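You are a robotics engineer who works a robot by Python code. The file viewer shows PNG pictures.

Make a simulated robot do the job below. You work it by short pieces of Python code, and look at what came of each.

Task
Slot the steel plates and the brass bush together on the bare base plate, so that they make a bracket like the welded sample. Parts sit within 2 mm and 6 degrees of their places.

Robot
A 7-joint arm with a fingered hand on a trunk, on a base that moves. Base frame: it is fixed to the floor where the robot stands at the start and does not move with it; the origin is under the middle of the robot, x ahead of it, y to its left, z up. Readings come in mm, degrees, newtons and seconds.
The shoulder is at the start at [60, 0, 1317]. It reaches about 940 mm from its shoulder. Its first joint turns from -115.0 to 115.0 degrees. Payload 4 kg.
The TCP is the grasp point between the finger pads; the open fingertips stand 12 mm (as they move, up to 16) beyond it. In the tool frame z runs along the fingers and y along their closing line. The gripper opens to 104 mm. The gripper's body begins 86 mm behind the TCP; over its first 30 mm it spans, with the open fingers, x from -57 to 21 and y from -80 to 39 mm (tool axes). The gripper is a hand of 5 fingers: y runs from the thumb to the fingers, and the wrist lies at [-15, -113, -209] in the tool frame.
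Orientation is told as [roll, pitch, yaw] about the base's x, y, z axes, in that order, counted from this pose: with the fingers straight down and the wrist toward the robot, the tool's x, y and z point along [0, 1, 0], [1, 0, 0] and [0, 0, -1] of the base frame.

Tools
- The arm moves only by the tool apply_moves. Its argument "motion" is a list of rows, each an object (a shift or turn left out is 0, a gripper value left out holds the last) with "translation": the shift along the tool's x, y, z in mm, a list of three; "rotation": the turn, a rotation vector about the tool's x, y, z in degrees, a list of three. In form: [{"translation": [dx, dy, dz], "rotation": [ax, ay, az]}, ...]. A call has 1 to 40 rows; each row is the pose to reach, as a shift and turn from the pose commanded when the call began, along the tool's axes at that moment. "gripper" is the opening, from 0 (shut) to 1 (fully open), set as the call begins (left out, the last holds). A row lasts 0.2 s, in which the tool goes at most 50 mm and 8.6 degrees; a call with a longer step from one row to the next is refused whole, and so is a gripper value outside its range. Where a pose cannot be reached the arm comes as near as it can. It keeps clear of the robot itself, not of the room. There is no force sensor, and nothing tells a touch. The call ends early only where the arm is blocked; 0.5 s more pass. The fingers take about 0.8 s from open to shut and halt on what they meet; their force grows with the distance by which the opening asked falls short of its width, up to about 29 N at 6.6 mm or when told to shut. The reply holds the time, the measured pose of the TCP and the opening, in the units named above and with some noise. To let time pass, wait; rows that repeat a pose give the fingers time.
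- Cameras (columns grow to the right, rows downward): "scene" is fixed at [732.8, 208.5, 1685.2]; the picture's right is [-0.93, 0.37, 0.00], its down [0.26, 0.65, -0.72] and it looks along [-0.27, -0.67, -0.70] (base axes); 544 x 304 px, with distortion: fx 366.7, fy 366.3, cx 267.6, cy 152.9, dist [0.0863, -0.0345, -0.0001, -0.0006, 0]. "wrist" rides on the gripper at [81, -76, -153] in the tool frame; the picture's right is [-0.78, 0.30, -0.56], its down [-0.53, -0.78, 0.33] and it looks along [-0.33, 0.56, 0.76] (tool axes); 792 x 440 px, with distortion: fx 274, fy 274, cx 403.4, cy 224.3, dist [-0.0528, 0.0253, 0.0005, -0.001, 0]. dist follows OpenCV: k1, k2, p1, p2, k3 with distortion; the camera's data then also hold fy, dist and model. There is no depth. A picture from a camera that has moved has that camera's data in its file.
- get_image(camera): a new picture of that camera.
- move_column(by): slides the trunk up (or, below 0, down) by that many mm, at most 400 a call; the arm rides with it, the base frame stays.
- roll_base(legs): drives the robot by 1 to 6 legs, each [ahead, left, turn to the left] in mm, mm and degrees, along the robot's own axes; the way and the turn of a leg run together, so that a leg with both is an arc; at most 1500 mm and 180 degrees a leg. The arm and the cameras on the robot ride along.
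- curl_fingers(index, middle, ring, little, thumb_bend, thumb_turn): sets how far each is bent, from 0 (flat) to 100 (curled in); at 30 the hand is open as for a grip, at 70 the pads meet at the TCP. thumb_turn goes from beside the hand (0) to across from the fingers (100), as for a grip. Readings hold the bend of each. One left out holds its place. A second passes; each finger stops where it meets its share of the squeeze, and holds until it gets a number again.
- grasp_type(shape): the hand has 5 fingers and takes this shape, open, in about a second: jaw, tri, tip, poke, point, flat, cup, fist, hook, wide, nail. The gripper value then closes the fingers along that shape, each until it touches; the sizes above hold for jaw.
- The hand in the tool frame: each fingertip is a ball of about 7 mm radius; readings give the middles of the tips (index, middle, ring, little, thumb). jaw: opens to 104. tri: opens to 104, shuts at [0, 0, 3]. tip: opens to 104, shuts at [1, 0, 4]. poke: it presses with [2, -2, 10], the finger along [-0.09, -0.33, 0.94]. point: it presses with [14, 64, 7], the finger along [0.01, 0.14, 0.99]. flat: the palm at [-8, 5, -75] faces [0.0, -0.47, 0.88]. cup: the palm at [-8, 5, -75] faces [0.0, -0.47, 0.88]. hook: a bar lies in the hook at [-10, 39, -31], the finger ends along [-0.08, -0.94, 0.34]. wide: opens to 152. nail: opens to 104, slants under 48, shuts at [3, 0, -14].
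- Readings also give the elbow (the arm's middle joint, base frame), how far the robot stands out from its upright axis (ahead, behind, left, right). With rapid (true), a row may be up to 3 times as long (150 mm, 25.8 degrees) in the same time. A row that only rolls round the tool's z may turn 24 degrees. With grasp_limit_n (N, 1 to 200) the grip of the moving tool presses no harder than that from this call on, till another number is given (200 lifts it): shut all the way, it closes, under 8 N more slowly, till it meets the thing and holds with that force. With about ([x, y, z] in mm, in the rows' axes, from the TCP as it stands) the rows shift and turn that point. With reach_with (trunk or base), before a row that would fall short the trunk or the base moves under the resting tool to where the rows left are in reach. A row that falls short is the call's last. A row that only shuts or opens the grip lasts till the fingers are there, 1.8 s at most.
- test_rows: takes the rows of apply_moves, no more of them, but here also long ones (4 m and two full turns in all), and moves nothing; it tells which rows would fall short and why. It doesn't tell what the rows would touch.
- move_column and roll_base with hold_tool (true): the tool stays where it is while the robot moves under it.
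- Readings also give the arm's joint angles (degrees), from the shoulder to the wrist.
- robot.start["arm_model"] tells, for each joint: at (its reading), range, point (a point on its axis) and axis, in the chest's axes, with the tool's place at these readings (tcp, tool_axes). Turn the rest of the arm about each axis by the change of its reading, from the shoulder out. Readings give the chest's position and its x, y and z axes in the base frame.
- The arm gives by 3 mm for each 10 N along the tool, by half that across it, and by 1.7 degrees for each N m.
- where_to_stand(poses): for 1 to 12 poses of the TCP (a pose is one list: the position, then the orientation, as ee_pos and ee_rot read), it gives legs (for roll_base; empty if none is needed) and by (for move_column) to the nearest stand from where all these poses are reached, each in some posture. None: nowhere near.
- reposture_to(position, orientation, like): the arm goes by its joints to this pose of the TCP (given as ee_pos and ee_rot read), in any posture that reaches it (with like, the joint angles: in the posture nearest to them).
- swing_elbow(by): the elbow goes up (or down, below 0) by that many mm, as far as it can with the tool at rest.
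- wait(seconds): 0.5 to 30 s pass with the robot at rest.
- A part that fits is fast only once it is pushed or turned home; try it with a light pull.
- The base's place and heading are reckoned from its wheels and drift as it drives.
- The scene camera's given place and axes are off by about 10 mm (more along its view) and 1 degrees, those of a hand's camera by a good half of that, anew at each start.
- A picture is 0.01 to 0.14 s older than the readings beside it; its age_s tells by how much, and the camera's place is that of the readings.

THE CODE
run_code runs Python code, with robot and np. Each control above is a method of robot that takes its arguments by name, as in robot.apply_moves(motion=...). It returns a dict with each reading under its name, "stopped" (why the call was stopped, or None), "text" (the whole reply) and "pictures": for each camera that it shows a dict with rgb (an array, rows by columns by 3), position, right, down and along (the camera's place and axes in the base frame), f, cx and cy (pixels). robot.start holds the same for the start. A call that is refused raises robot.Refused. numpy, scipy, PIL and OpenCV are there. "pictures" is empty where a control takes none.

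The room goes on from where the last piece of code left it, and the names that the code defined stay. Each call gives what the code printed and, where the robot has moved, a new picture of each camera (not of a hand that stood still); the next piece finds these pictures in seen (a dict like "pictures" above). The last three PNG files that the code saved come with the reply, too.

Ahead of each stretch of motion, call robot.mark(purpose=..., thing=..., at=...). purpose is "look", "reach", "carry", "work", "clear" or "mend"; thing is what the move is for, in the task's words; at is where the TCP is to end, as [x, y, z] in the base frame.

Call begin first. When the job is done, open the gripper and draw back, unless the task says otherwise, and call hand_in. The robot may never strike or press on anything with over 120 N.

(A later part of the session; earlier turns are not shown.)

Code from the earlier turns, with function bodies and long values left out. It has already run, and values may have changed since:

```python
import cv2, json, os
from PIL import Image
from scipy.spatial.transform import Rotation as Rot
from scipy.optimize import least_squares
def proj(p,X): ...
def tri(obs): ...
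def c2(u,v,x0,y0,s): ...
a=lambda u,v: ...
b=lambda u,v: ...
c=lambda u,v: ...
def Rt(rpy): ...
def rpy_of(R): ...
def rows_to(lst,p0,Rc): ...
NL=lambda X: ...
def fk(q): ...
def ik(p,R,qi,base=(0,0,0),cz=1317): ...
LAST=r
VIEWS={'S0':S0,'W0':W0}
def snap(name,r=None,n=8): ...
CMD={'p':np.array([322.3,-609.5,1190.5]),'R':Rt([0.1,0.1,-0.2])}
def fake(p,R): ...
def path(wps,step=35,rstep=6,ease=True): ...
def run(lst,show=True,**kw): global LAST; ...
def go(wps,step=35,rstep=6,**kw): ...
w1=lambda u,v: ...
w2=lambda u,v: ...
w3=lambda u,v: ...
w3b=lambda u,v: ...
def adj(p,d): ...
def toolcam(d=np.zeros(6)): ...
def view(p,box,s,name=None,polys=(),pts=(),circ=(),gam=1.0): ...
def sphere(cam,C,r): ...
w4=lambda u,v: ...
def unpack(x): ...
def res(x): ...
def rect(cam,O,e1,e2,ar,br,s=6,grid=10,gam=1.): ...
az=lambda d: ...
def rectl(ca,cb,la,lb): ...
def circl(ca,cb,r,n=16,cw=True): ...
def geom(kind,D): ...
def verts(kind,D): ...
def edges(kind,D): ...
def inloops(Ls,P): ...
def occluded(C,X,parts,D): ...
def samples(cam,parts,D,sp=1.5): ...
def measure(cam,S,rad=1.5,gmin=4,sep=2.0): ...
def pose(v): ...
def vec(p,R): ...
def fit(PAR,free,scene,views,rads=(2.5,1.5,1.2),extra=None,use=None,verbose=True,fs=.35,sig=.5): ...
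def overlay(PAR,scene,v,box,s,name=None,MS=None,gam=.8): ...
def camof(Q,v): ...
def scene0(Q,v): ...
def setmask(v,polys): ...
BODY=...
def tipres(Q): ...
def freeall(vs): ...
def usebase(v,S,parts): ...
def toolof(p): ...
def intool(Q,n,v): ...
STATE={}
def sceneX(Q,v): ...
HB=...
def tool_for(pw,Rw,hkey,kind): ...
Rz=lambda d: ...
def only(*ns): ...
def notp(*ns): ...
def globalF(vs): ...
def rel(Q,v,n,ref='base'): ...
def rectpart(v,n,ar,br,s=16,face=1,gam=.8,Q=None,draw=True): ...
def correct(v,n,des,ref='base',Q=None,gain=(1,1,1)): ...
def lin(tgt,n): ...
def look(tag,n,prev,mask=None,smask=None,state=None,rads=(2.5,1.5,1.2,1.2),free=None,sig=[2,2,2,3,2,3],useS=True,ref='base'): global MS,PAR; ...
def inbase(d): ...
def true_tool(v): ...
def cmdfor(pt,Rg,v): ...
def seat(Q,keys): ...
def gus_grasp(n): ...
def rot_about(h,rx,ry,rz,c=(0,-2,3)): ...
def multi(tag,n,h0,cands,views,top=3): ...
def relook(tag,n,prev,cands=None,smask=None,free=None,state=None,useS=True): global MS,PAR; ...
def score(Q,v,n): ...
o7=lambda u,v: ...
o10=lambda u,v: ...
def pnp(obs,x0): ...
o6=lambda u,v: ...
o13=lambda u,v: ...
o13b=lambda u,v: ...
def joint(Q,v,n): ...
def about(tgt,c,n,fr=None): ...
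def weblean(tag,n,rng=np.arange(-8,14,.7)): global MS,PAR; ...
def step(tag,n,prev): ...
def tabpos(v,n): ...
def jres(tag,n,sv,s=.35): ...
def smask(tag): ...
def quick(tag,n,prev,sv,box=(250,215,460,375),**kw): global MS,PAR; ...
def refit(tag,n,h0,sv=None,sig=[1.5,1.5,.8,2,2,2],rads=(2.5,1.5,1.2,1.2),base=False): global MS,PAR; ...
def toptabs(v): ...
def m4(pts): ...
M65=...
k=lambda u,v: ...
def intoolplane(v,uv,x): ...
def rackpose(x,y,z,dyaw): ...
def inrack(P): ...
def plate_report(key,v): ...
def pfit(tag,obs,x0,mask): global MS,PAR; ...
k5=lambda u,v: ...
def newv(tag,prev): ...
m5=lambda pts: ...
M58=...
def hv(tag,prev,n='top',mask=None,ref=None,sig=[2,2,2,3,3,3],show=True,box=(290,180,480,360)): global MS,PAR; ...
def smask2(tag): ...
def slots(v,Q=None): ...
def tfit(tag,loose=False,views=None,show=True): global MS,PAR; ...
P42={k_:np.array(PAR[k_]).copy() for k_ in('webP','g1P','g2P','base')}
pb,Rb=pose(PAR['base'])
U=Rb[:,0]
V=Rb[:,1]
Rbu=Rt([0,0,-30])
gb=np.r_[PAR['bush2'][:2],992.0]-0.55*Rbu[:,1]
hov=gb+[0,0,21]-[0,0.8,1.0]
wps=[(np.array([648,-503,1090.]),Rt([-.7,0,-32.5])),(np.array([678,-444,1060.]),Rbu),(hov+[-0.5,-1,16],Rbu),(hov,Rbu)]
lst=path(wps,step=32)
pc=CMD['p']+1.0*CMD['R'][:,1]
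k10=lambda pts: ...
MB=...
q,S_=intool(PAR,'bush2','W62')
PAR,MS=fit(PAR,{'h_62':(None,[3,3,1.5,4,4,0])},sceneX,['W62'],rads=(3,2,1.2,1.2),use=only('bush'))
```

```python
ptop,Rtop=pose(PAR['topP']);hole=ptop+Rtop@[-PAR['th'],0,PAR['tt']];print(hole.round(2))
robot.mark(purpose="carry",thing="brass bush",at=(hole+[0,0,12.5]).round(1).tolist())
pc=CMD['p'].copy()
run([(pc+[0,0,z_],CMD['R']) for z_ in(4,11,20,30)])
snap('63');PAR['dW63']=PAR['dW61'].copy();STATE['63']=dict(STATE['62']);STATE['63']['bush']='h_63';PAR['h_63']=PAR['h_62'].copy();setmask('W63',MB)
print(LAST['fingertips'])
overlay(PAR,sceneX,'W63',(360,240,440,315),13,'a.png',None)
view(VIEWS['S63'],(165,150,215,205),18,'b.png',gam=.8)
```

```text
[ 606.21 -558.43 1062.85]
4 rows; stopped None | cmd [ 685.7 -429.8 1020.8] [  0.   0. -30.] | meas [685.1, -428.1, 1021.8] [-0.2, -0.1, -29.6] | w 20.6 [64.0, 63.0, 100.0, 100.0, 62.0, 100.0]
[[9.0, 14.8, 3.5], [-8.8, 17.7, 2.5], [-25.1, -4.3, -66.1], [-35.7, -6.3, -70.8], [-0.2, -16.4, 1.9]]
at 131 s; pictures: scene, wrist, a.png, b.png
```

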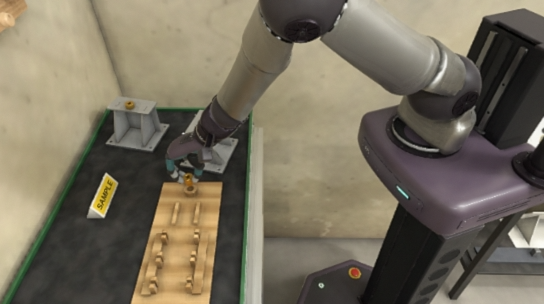

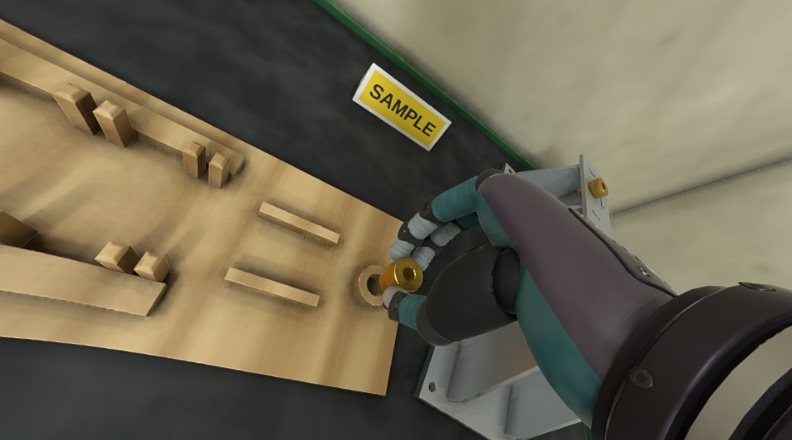

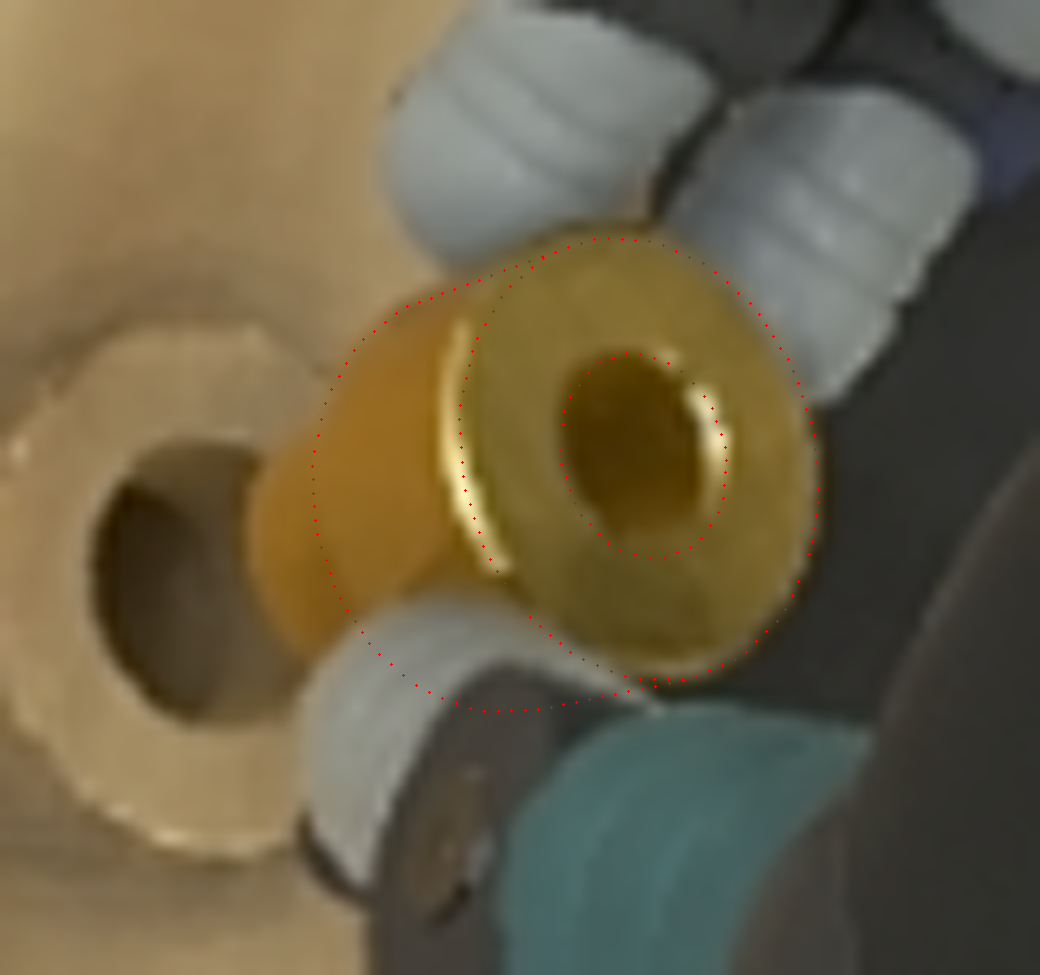

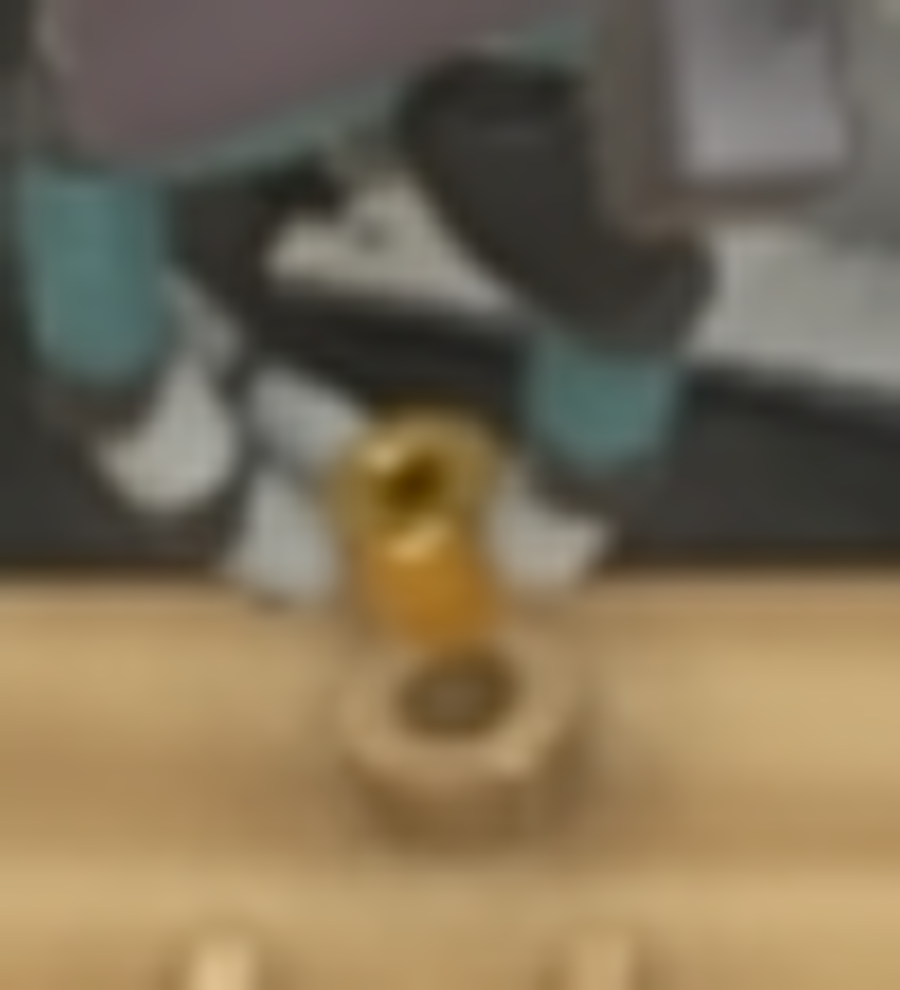

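```python
PAR,MS=fit(PAR,{'h_63':(None,[2,2,1.,3,3,0])},sceneX,['W63'],rads=(2,1.5,1.2),use=only('bush'))
def circ3(p,R,r,z,n=48):
    t=np.linspace(0,2*np.pi,n+1);return p+np.c_[r*np.cos(t),r*np.sin(t),np.full(n+1,z)]@R.T
p,R=sceneX(PAR,'W63')[1]['bush'][1];cam=camof(PAR,'W63')
view(VIEWS['W63'],(360,240,440,315),13,'a.png',polys=[proj(cam,circ3(p,R,r_,z_)) for r_,z_ in((11.6,14.5),(5.4,14.5),(11.6,0),(8,-12),(8,-15))],gam=.8)
# sample bush from several views
def brass(v,box):
    im=VIEWS[v]['f32'][box[1]:box[3],box[0]:box[2]];return (im[...,0]-im[...,2])/(im.sum(2)+1)*3
ims=[]
for v,c_ in(('W54',(471,125)),('W60',(463,138)),('W61',(604,184)),('W62',(622,178)),('W63',(597,188))):
    ims.append(cv2.resize(np.ascontiguousarray(VIEWS[v]['rgb'][c_[1]-20:c_[1]+20,c_[0]-24:c_[0]+16]),None,fx=8,fy=8,interpolation=cv2.INTER_CUBIC))
Image.fromarray(np.hstack(ims)).save('b.png')
```

```text
W63 76 med 0.27; 

h_63 [-2.25  1.53 12.13 -0.16  1.14  0.  ] [0.48 0.55 0.75 1.22 0.76]
at 131 s; pictures: a.png, b.png
```

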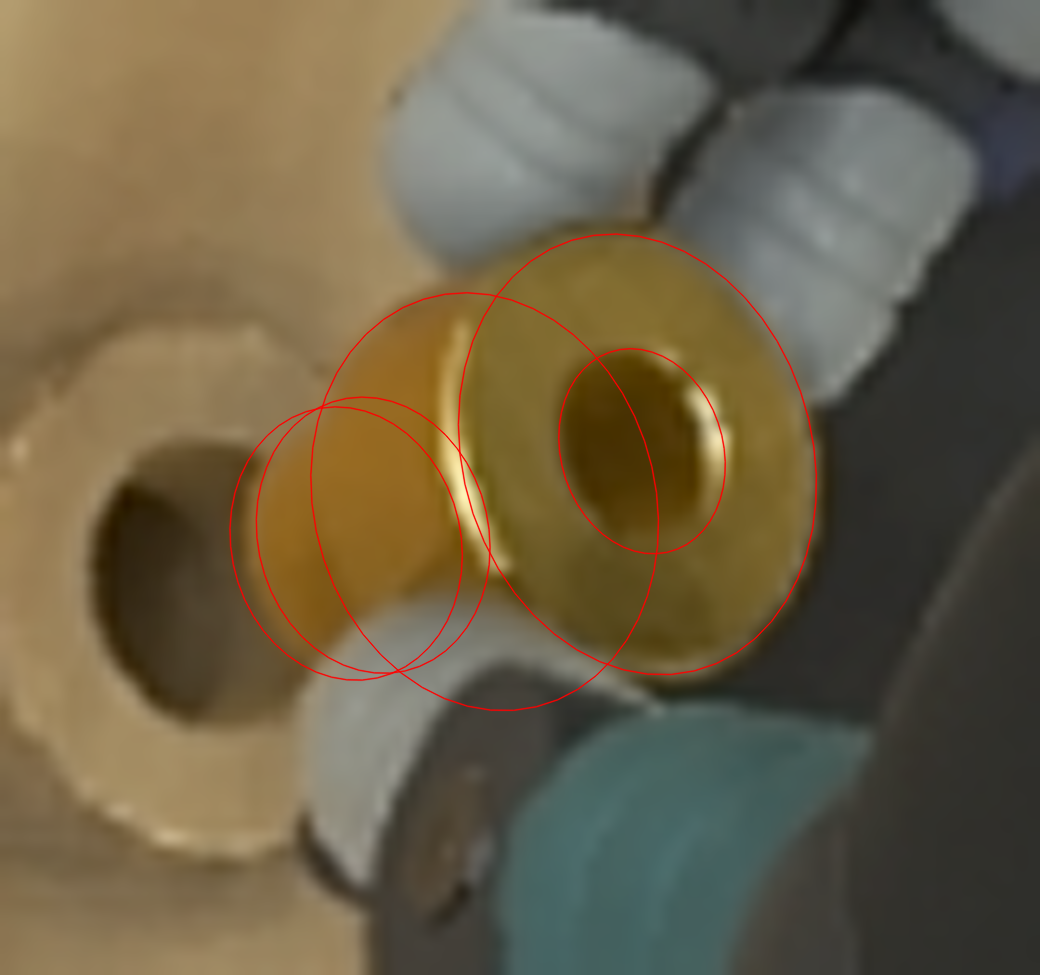

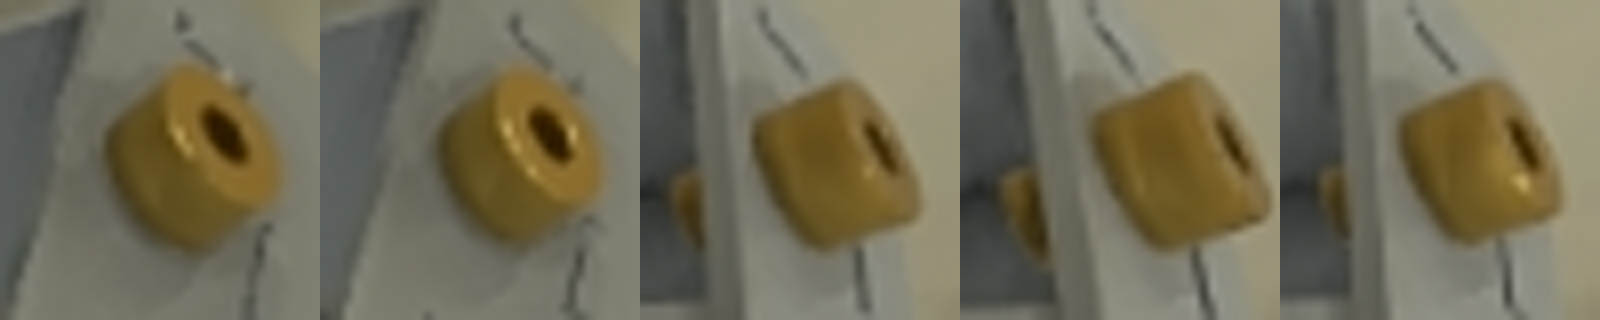

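```python
q=PAR['h_63'][:3];ph=hole+[0,0,13+4]-Rbu@(q+[-0.1,0,0]);print(ph.round(1))
ph=ph-np.array([0,1.0,1.2])
wps=[(np.array([680,-440,1062.]),Rbu),(np.array([655,-484,1100.]),Rbu),(ph+[13,20,9],Rbu),(ph,Rbu)]
lst=path(wps,step=30)
print(len(lst),robot.test_rows(motion=rows_to(lst,CMD['p'],CMD['R']))['text'][:30])
run(lst)
def bview(tag,prev):
    global PAR,MS
    snap(tag);PAR['dW'+tag]=np.zeros(6);STATE[tag]=dict(STATE[prev]);STATE[tag]['bush']='h_'+tag;PAR['h_'+tag]=PAR['h_'+prev].copy();setmask('W'+tag,MB);smask2(tag)
    print(LAST['fingertips'][:2],LAST['fingertips'][4])
    PAR,MS=fit(PAR,{'dW'+tag:(np.zeros(6),[.8,.8,.8,.12,.12,.12])},sceneX,['W'+tag],rads=(2.5,1.5,1.2),use=lambda v,S,parts:usebase(v,S,parts)&(S['part']!='bush'))
    overlay(PAR,sceneX,'W'+tag,(350,230,440,325),12,'a.png',MS)
    view(VIEWS['S'+tag],(180,90,230,145),18,'b.png',gam=.8)
bview('64','63')
```

```text
[ 606.1 -555.6 1092. ]
8 every row is in reach
fingerti
8 rows; stopped None | cmd [ 606.1 -556.6 1090.8] [  0.   0. -30.] | meas [605.9, -555.2, 1093.0] [-0.1, -0.1, -29.6] | w 20.4 [64.0, 63.0, 100.0, 100.0, 62.0, 100.0]
[[9.0, 14.8, 3.5], [-9.1, 16.2, 3.5]] [-0.2, -16.4, 1.9]
W64 688 med 0.11; 

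dW64 [ 0.44 -0.1  -0.27  0.05 -0.02  0.01] [0.19 0.16 0.15 0.04 0.04 0.03]
at 133 s; pictures: scene, wrist, a.png, b.png
```

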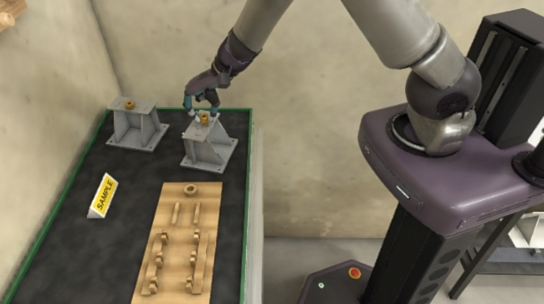

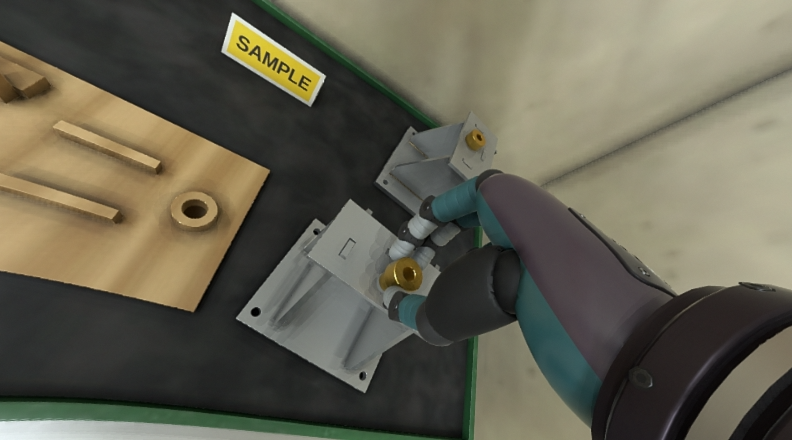

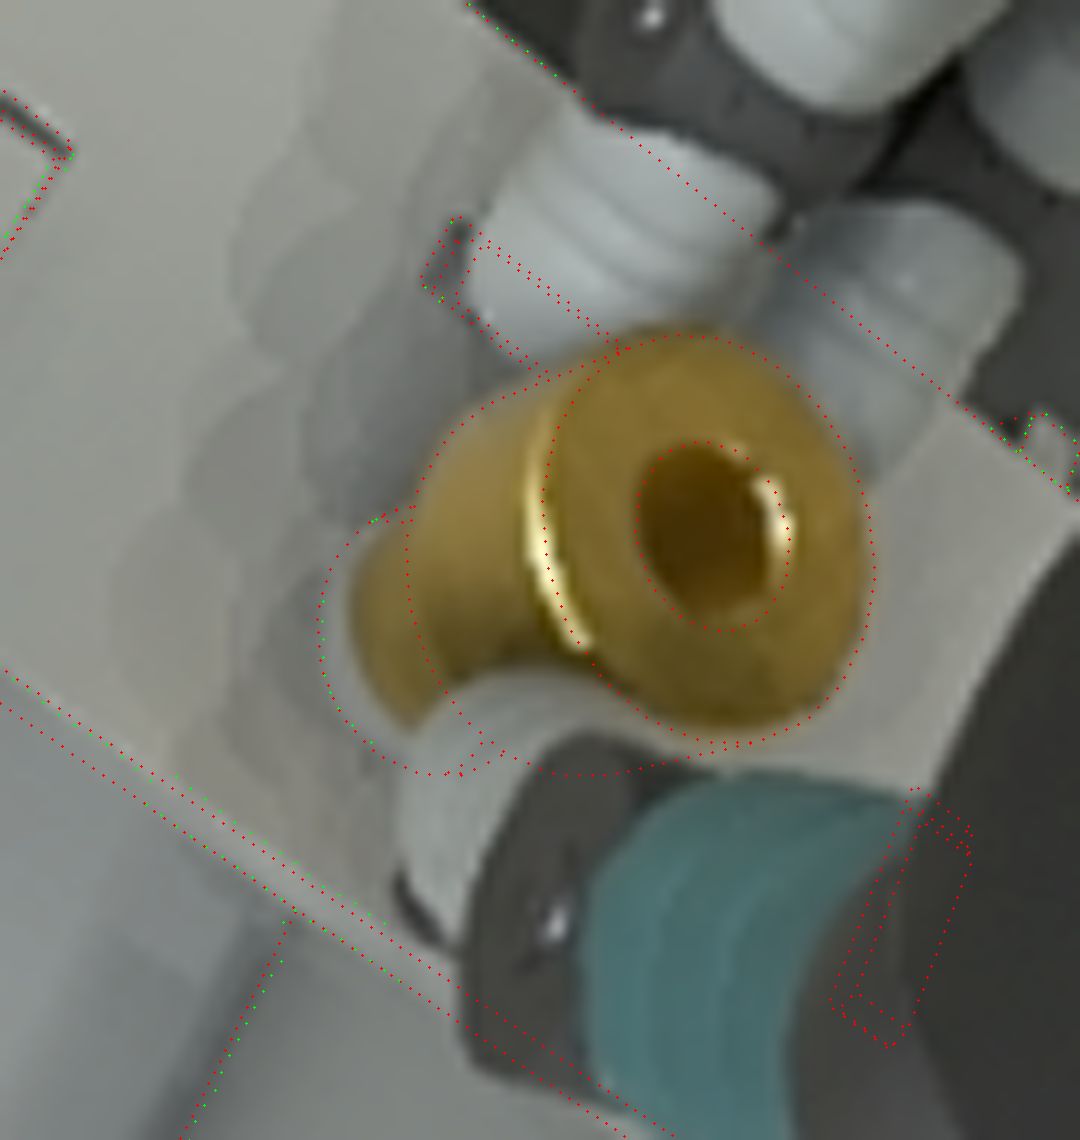

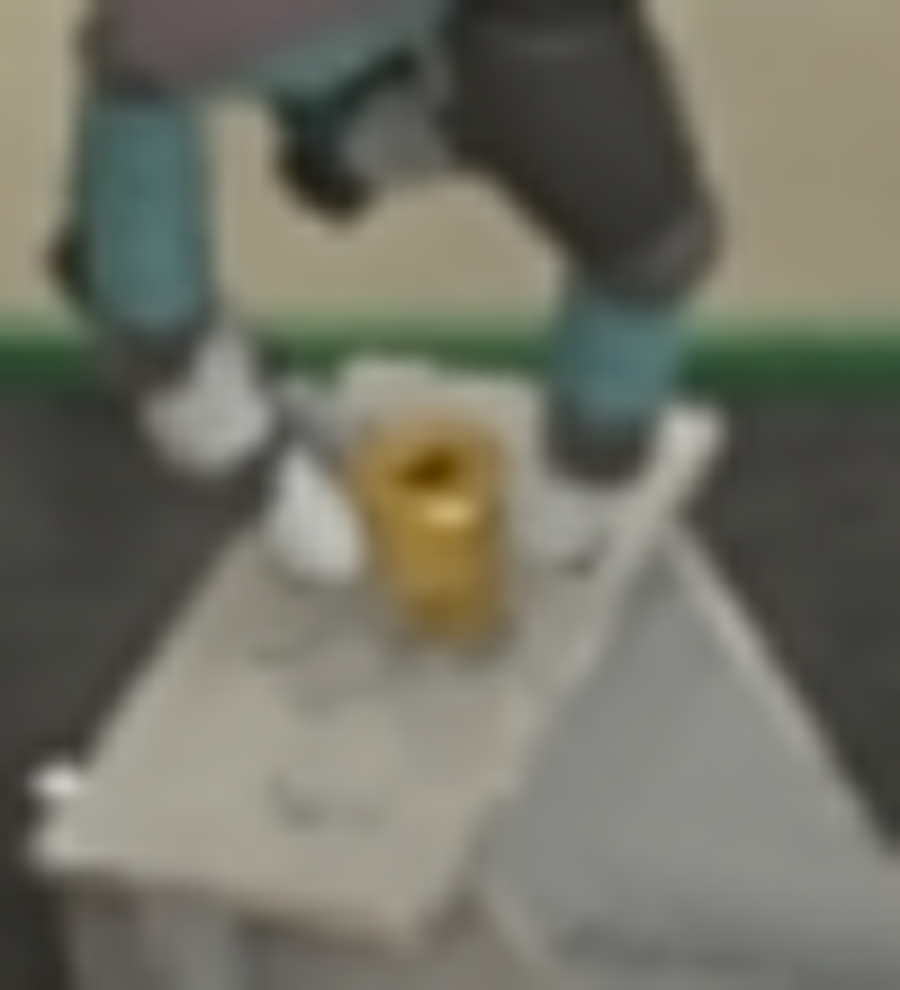

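```python
from scipy.spatial import ConvexHull
def sd_hull(P,pts):
    h=ConvexHull(P);return (pts@h.equations[:,:2].T+h.equations[:,2]).max(1)
def contour(v,box,s=8):
    im=VIEWS[v]['f32'][box[1]:box[3],box[0]:box[2]];b_=(im[...,0]+im[...,1])/2-im[...,2]
    B=cv2.resize(b_,None,fx=s,fy=s,interpolation=cv2.INTER_CUBIC);th=0.5*(np.median(b_[b_>40])+np.median(b_[b_<20]))
    cs=cv2.findContours((B>th).astype(np.uint8),cv2.RETR_EXTERNAL,cv2.CHAIN_APPROX_NONE)[0];c_=max(cs,key=len)[::6,0].astype(float)
    return np.c_[box[0]+(c_[:,0]+.5)/s-.5,box[1]+(c_[:,1]+.5)/s-.5]
def bfit(tag,prior,sig,dims=None):
    v='W'+tag;cam=camof(PAR,v);pts=contour(v,(370,248,432,300));p,R=true_tool(v)
    th_=k10([(325,900),(330,770),(380,695),(470,680),(640,740),(770,800),(600,1200),(380,1060)]).astype(np.float32)
    pts=np.array([u_ for u_ in pts if cv2.pointPolygonTest(th_,tuple(map(float,u_)),True)<-0.8])
    def sil(x):
        q,S_=pose(np.r_[x[:5],0]);P_=p+R@q;R_=R@S_@HB['bush']
        return [proj(cam,np.r_[circ3(P_,R_,x[5],0.4),circ3(P_,R_,x[5],x[6])]),proj(cam,np.r_[circ3(P_,R_,x[7],0),circ3(P_,R_,x[7],-x[8])])]
    def f(x): return np.r_[np.minimum(*[sd_hull(P_,pts) for P_ in sil(x)])/.4,(x-prior)/sig]
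    r=least_squares(f,prior,loss='soft_l1');x=r.x;print(x.round(2),np.sqrt(np.diag(np.linalg.inv(r.jac.T@r.jac))).round(2))
    view(VIEWS[v],(370,248,432,300),18,'a.png',polys=[P_[ConvexHull(P_).vertices] for P_ in sil(x)],pts=pts,gam=.8)
    PAR['h_'+tag]=np.r_[x[:5],0];return x
def btip(tag,L=13):
    parts=sceneX(PAR,'W'+tag)[1];p,R=parts['bush'][1];pt_,Rt_=parts['top'][1];h_=pt_+Rt_@[-PAR['th'],0,PAR['tt']]
    print('tip',(Rb.T@(p+R@[0,0,-L]-h_)).round(2),'head',(Rb.T@(p-h_)).round(2),'axis',np.degrees(Rb.T@R[:,2])[:2].round(1),'lag',(Rb.T@(true_tool('W'+tag)[0]-CMD['p'])).round(2));return p,R,h_
PAR,_=fit(PAR,{'dW62':(np.zeros(6),[.8,.8,.8,.12,.12,.12])},sceneX,['W62'],rads=(2.5,1.5,1.2),use=lambda v,S,parts:usebase(v,S,parts)&(S['part']!='bush'))
print('bush in tool at grasp',intool(PAR,'bush2','W62')[0].round(2))
x=bfit('64',np.array([-2.1,1.4,12.6,0,0,11.8,14.1,8,13]),np.array([.7,.7,.6,2,2,.3,.5,.15,1.5]))
btip('64',x[8])
```

```text
W62 223 med 0.10; 

dW62 [-0.7  -0.28 -0.02 -0.08 -0.04 -0.05] [0.32 0.43 0.52 0.08 0.09 0.08]
bush in tool at grasp [-1.85 -0.05 12.15]
[-2.62  1.43 12.44  2.91 -0.83 11.7  14.22  8.02 12.3 ] [0.3  0.32 0.55 1.41 1.11 0.09 0.31 0.14 0.71]
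tip [-0.15 -0.06  4.07] head [ 0.46  0.17 16.35] axis [2.8 1.1] lag [-0.06  1.26  0.86]
at 133 s; pictures: a.png
```

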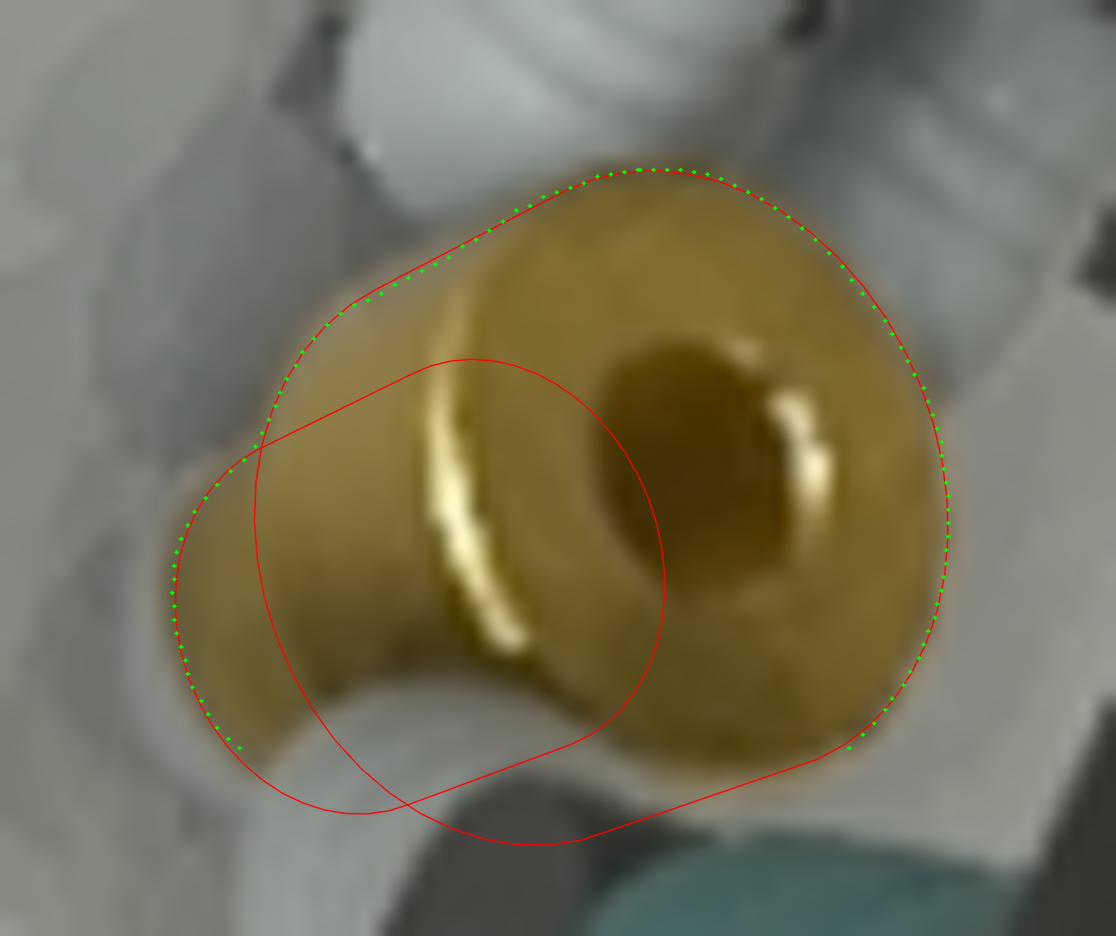

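```python
p,R,h_=btip('64',12.5);tip=p+R@[0,0,-12.5]
dR=Rot.from_rotvec(np.radians(-1.5)*V+np.radians(0.5)*U).as_matrix()
tgt=(tip+dR@(CMD['p']-tip)+0.1*U-[0,0,7],dR@CMD['R'])
run(about(tgt,tip,3,fr=[.4,.72,1]))
bview('65','64')
x=bfit('65',np.r_[PAR['h_64'][:5],11.7,14.2,8,12.4],np.array([1,1,1,3,3,.05,.1,.05,.3]));btip('65',12.5)
overlay(PAR,sceneX,'W65',(350,230,440,325),12,'c.png',MS)
```

```text
tip [-0.16 -0.06  3.87] head [ 0.46  0.17 16.35] axis [2.8 1.1] lag [-0.06  1.26  0.86]
3 rows; stopped None | cmd [ 605.5 -556.5 1083.8] [  0.4  -1.5 -30. ] | meas [606.2, -556.5, 1085.3] [0.0, -1.3, -29.7] | w 20.4 [64.0, 63.0, 100.0, 100.0, 62.0, 100.0]
[[9.0, 14.8, 3.5], [-9.1, 16.2, 3.5]] [-0.2, -16.4, 1.9]
W65 717 med 0.11; 

dW65 [ 0.14  0.81  0.14  0.03 -0.06 -0.03] [0.17 0.16 0.14 0.04 0.04 0.03]
[-2.92  1.7  12.45  0.48 -3.3  11.7  14.18  8.   12.06] [0.32 0.35 0.64 1.12 0.86 0.04 0.1  0.05 0.49]
tip [ 1.15 -1.57 -2.99] head [ 0.92 -0.92  9.49] axis [-1.  3.] lag [0.38 0.58 1.  ]
at 135 s; pictures: scene, wrist, b.png, a.png, c.png
```

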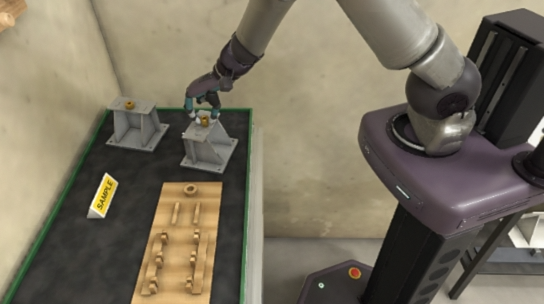

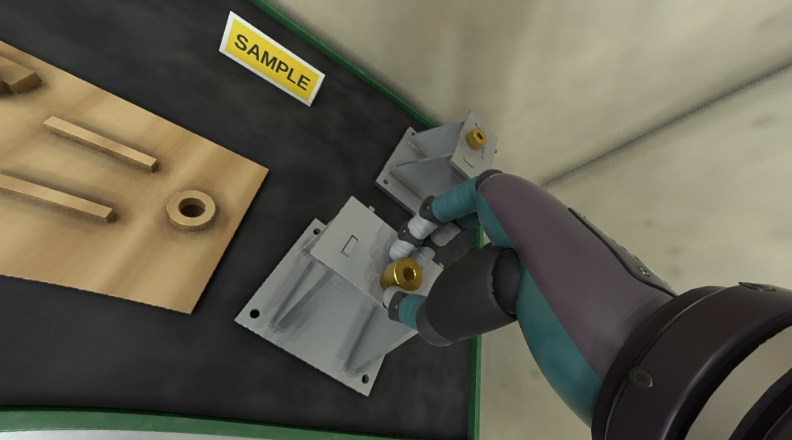

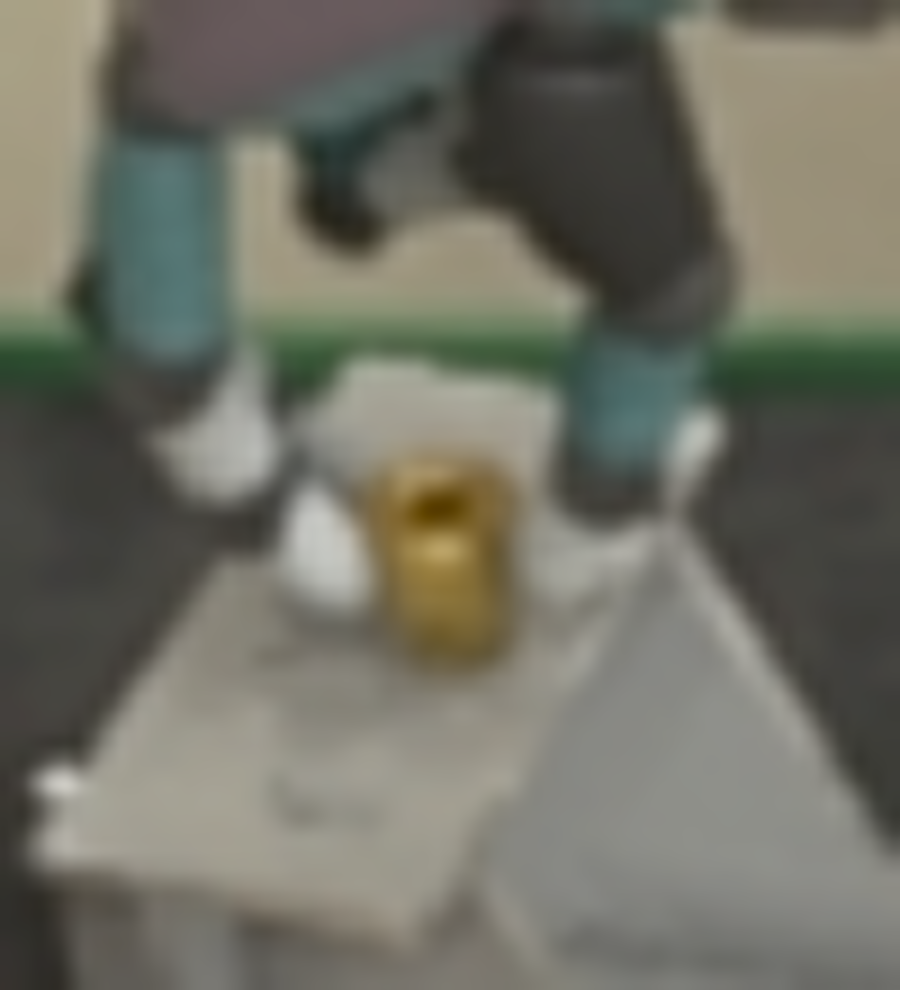

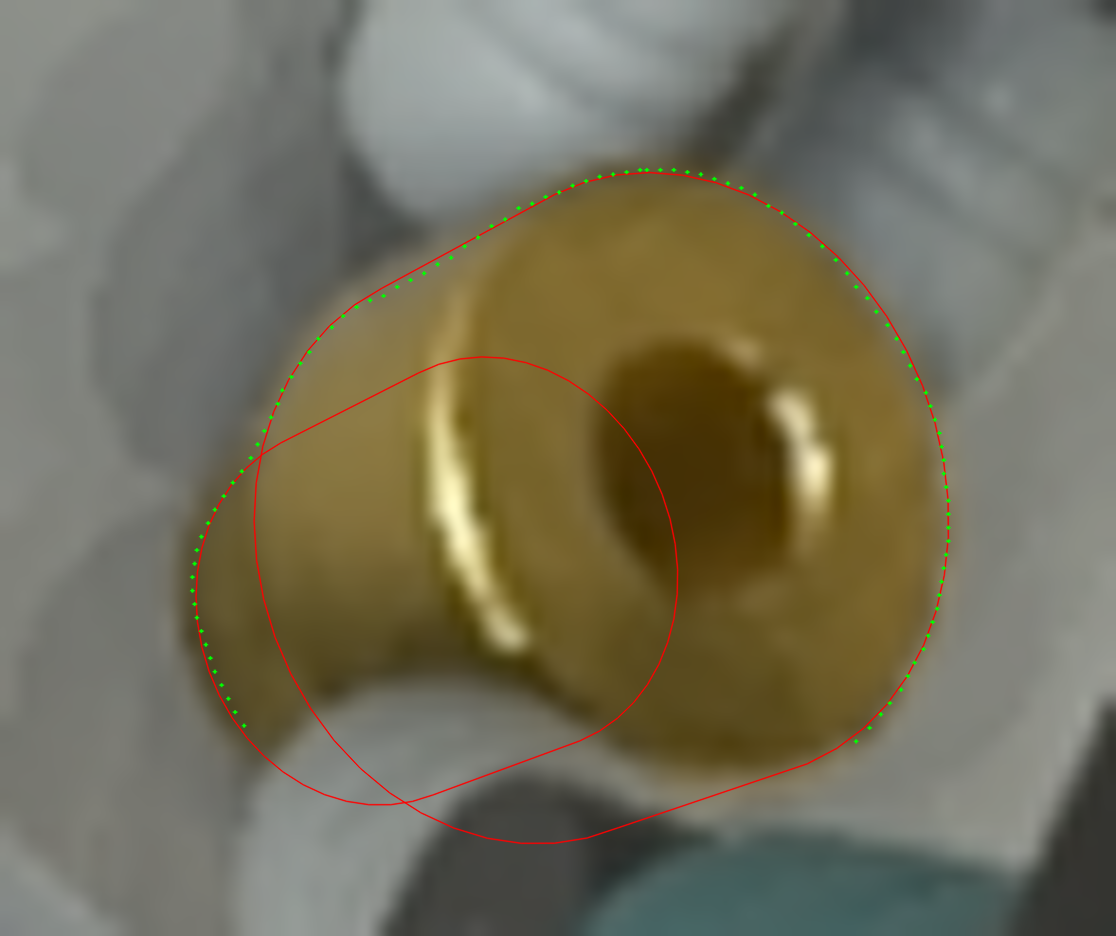

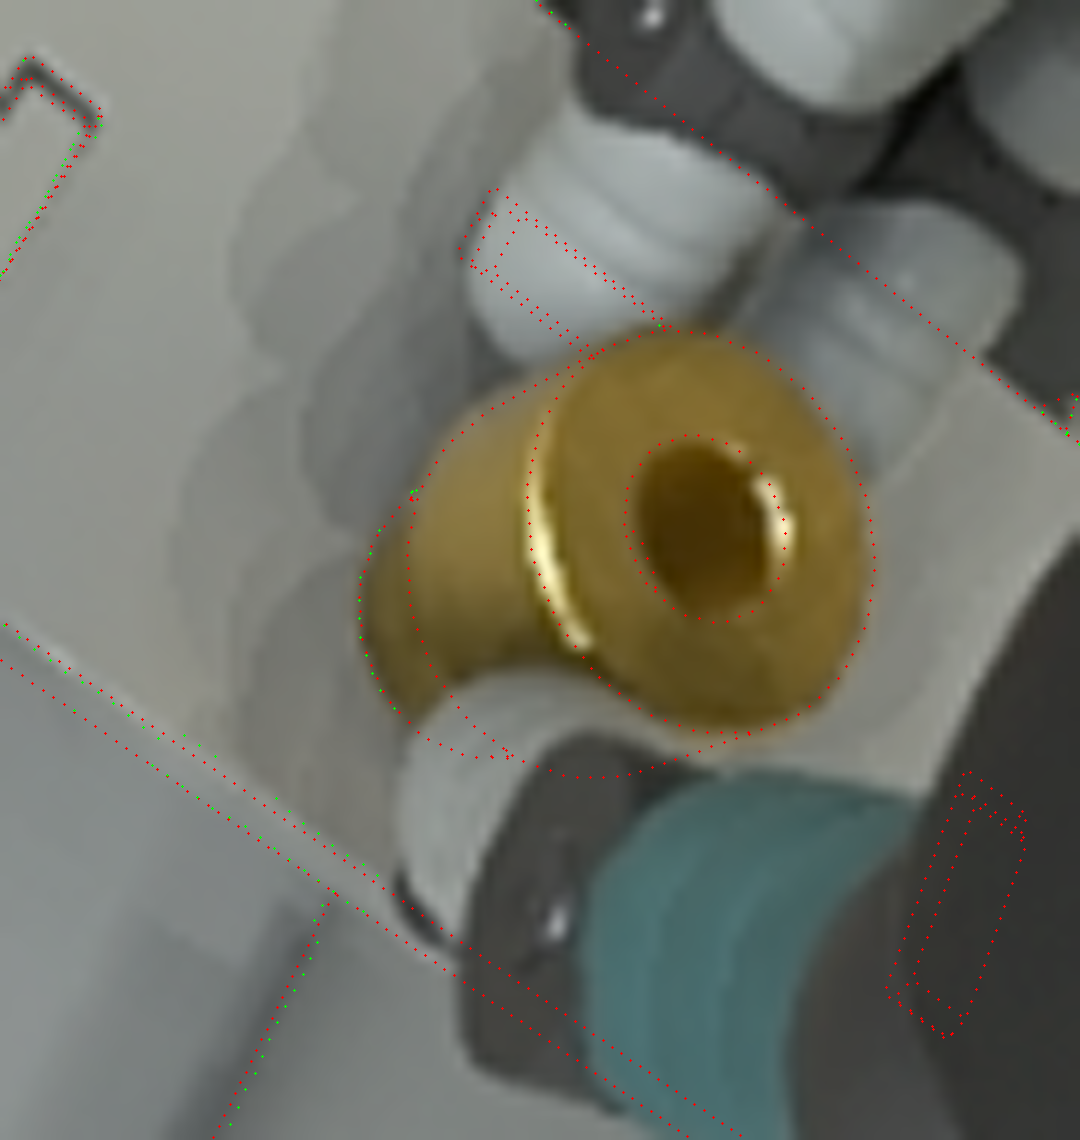

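```python
PAR['h_65']=PAR['h_64'].copy();btip('65',12.5)
pc=CMD['p']-0.3*U+0.4*V
robot.mark(purpose="work",thing="brass bush",at=(pc-[0,0,11.5]).round(1).tolist())
run([(pc-[0,0,z_],CMD['R']) for z_ in(3.5,7,9.8,11.8)])
bview('66','65');btip('66',12.5)
view(VIEWS['W66'],(370,248,432,300),18,'c.png',gam=.8)
```

```text
tip [ 0.27 -0.81 -3.  ] head [ 0.62 -0.64  9.5 ] axis [1.6 0.8] lag [0.38 0.58 1.  ]
4 rows; stopped None | cmd [ 605.5 -556.  1072. ] [  0.4  -1.5 -30. ] | meas [606.4, -556.8, 1074.1] [0.1, -1.4, -29.7] | w 20.4 [64.0, 63.0, 100.0, 100.0, 62.0, 100.0]
[[9.0, 14.8, 3.5], [-9.2, 17.2, 2.9]] [-0.2, -16.4, 1.9]
W66 700 med 0.12; 

dW66 [ 0.4   0.22  0.99 -0.11 -0.11 -0.01] [0.16 0.15 0.14 0.04 0.04 0.03]
tip [ -0.26  -0.95 -13.99] head [ 0.1  -0.81 -1.5 ] axis [1.7 0.7] lag [ 0.16 -0.    1.82]
at 136 s; pictures: scene, wrist, a.png, b.png, c.png
```

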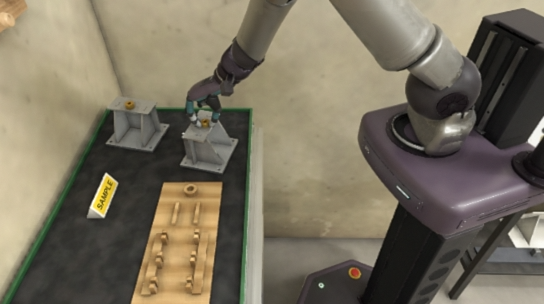

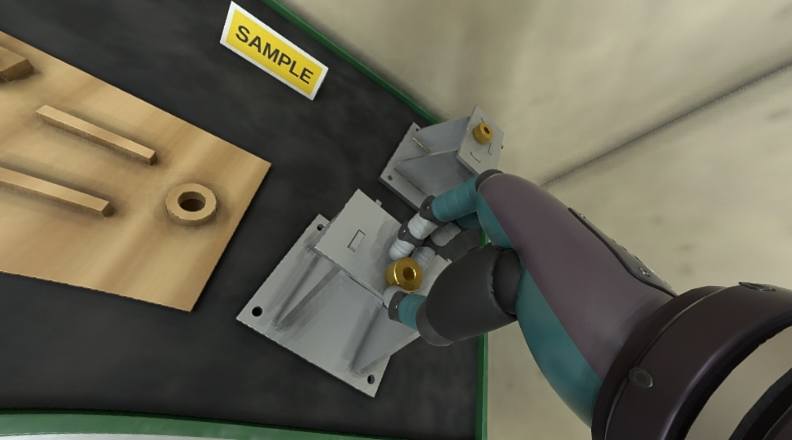

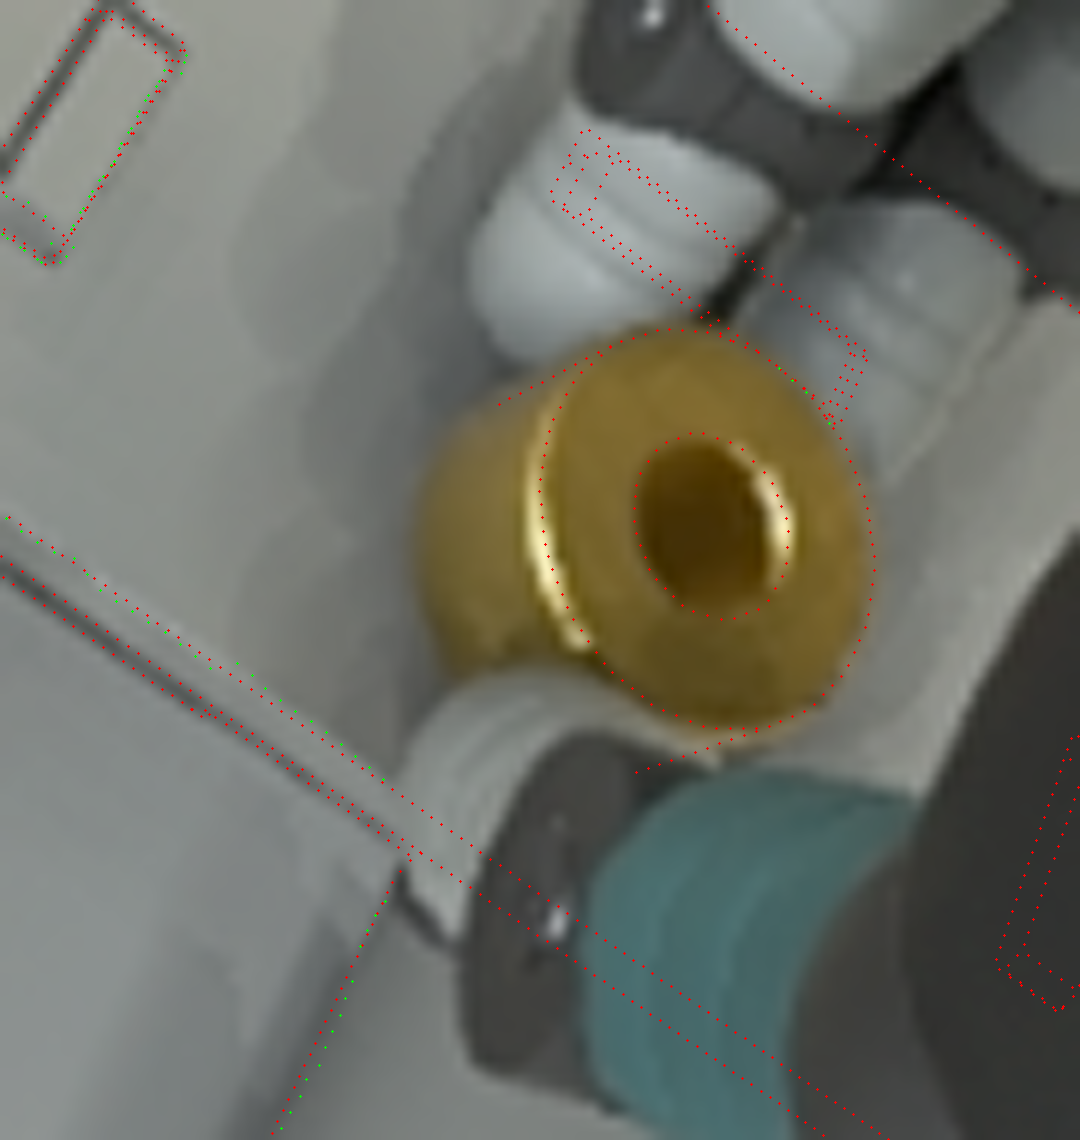

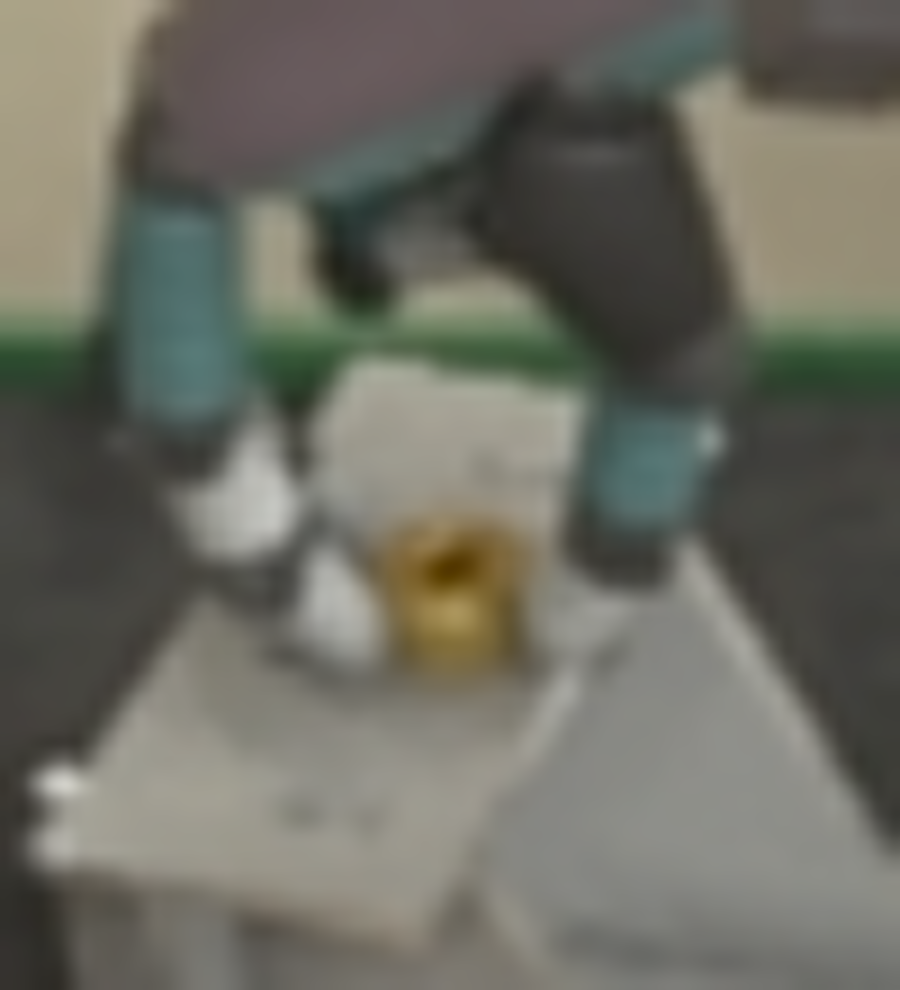

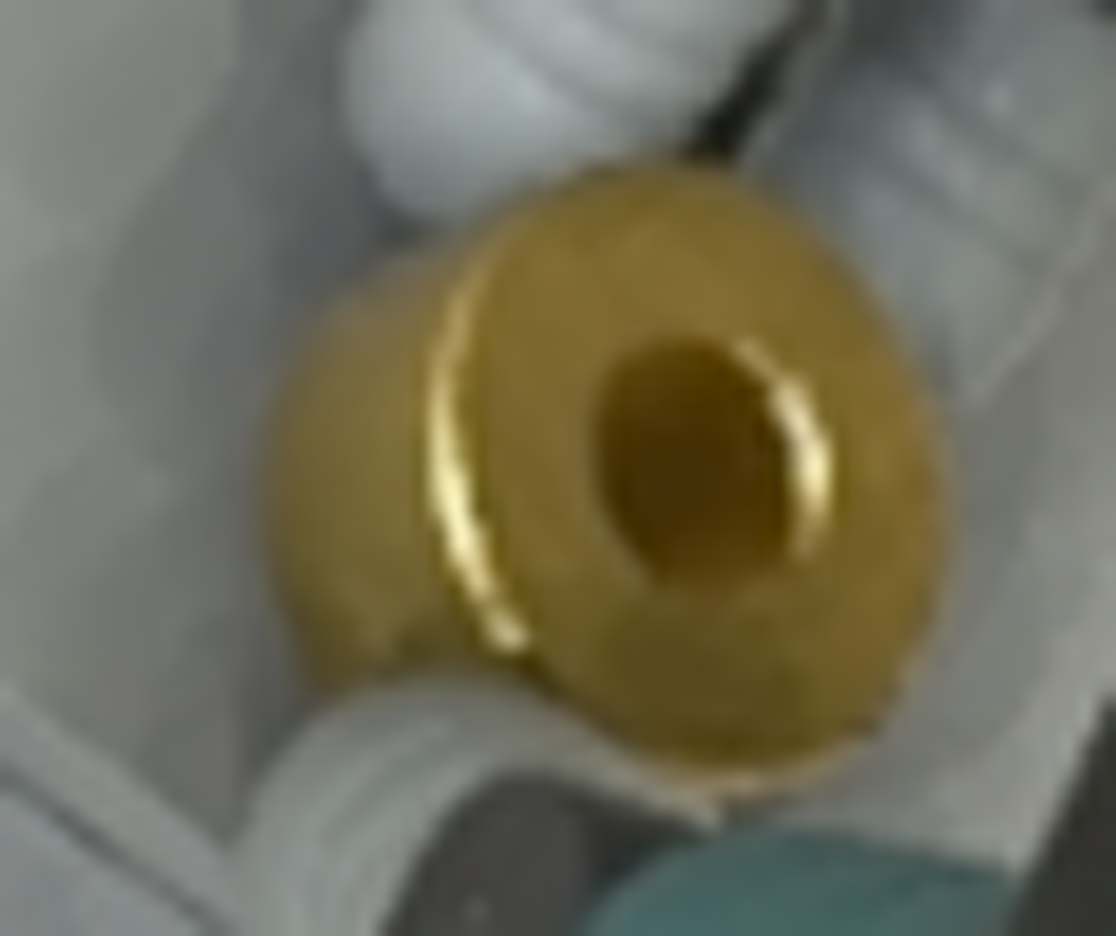

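```python
pc=CMD['p'].copy();Rc_=CMD['R']
robot.mark(purpose="clear",thing="brass bush",at=(pc+[0,0,85]-8*U).round(1).tolist())
run([(pc+[0,0,z_]-u_*U,Rc_) for z_,u_ in((0.5,0),(3,0),(16,0),(42,2),(70,6),(85,8))],gripper=0.5,grasp_limit_n=200)
snap('67');PAR['dW67']=np.zeros(6);STATE['67']=dict(STATE['60']);STATE['67']['bush']='bushP';PAR['bushP']=np.r_[hole,0,0,0];setmask('W67',M65+M58);smask2('67')
Fq={'topP':(None,[1,1,1,1,1,1]),'bushP':(None,[1,1,1,2,2,0]),'dW67':(np.zeros(6),[.8,.8,.8,.12,.12,.12]),'webP':(P42['webP'],[.5,.5,.5,.5,.5,.5]),'g1P':(P42['g1P'],[.5,.5,.5,.5,.5,.5]),'g2P':(P42['g2P'],[.5,.5,.5,.5,.5,.5]),'base':(P42['base'],[.5,.5,.02,0,0,.5])}
PAR,MS=fit(PAR,Fq,sceneX,['W67','S67'],rads=(2.5,1.5,1.2,1.2),use=usebase,verbose=False)
for n in('web','g1','g2','top','bush'): print(n,rel(PAR,'W67',n).round(2))
print(PAR['base'].round(2),PAR['dW67'].round(2))
overlay(PAR,sceneX,'W67',(220,210,420,390),6,'a.png',MS)
view(VIEWS['S67'],(95,85,250,185),8,'b.png',gam=.8)
view(VIEWS['W67'],(220,100,500,390),4,'c.png',gam=.8)
```

```text
6 rows; stopped None | cmd [ 599.  -551.4 1157. ] [  0.4  -1.5 -30. ] | meas [599.6, -553.3, 1157.0] [0.0, -1.4, -29.8] | w 52.3 [50.0, 50.0, 95.0, 96.0, 50.0, 100.0]
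web [ -0.     0.48   0.41  -0.38  -0.05 -89.97]
g1 [ -0.28 -40.49   0.64  -0.29   0.14  -0.36]
g2 [ 0.06 40.74  0.49 -0.07 -0.09  0.74]
top [-0.05  0.65 90.8   0.37 -0.61  0.26]
bush [-23.76   0.59  94.56   1.07   0.14  35.4 ]
[ 624.31 -572.11  967.36    0.      0.    -35.4 ] [-0.25 -0.35  0.25  0.01 -0.05 -0.02]
at 138 s; pictures: scene, wrist, a.png, b.png, c.png
```

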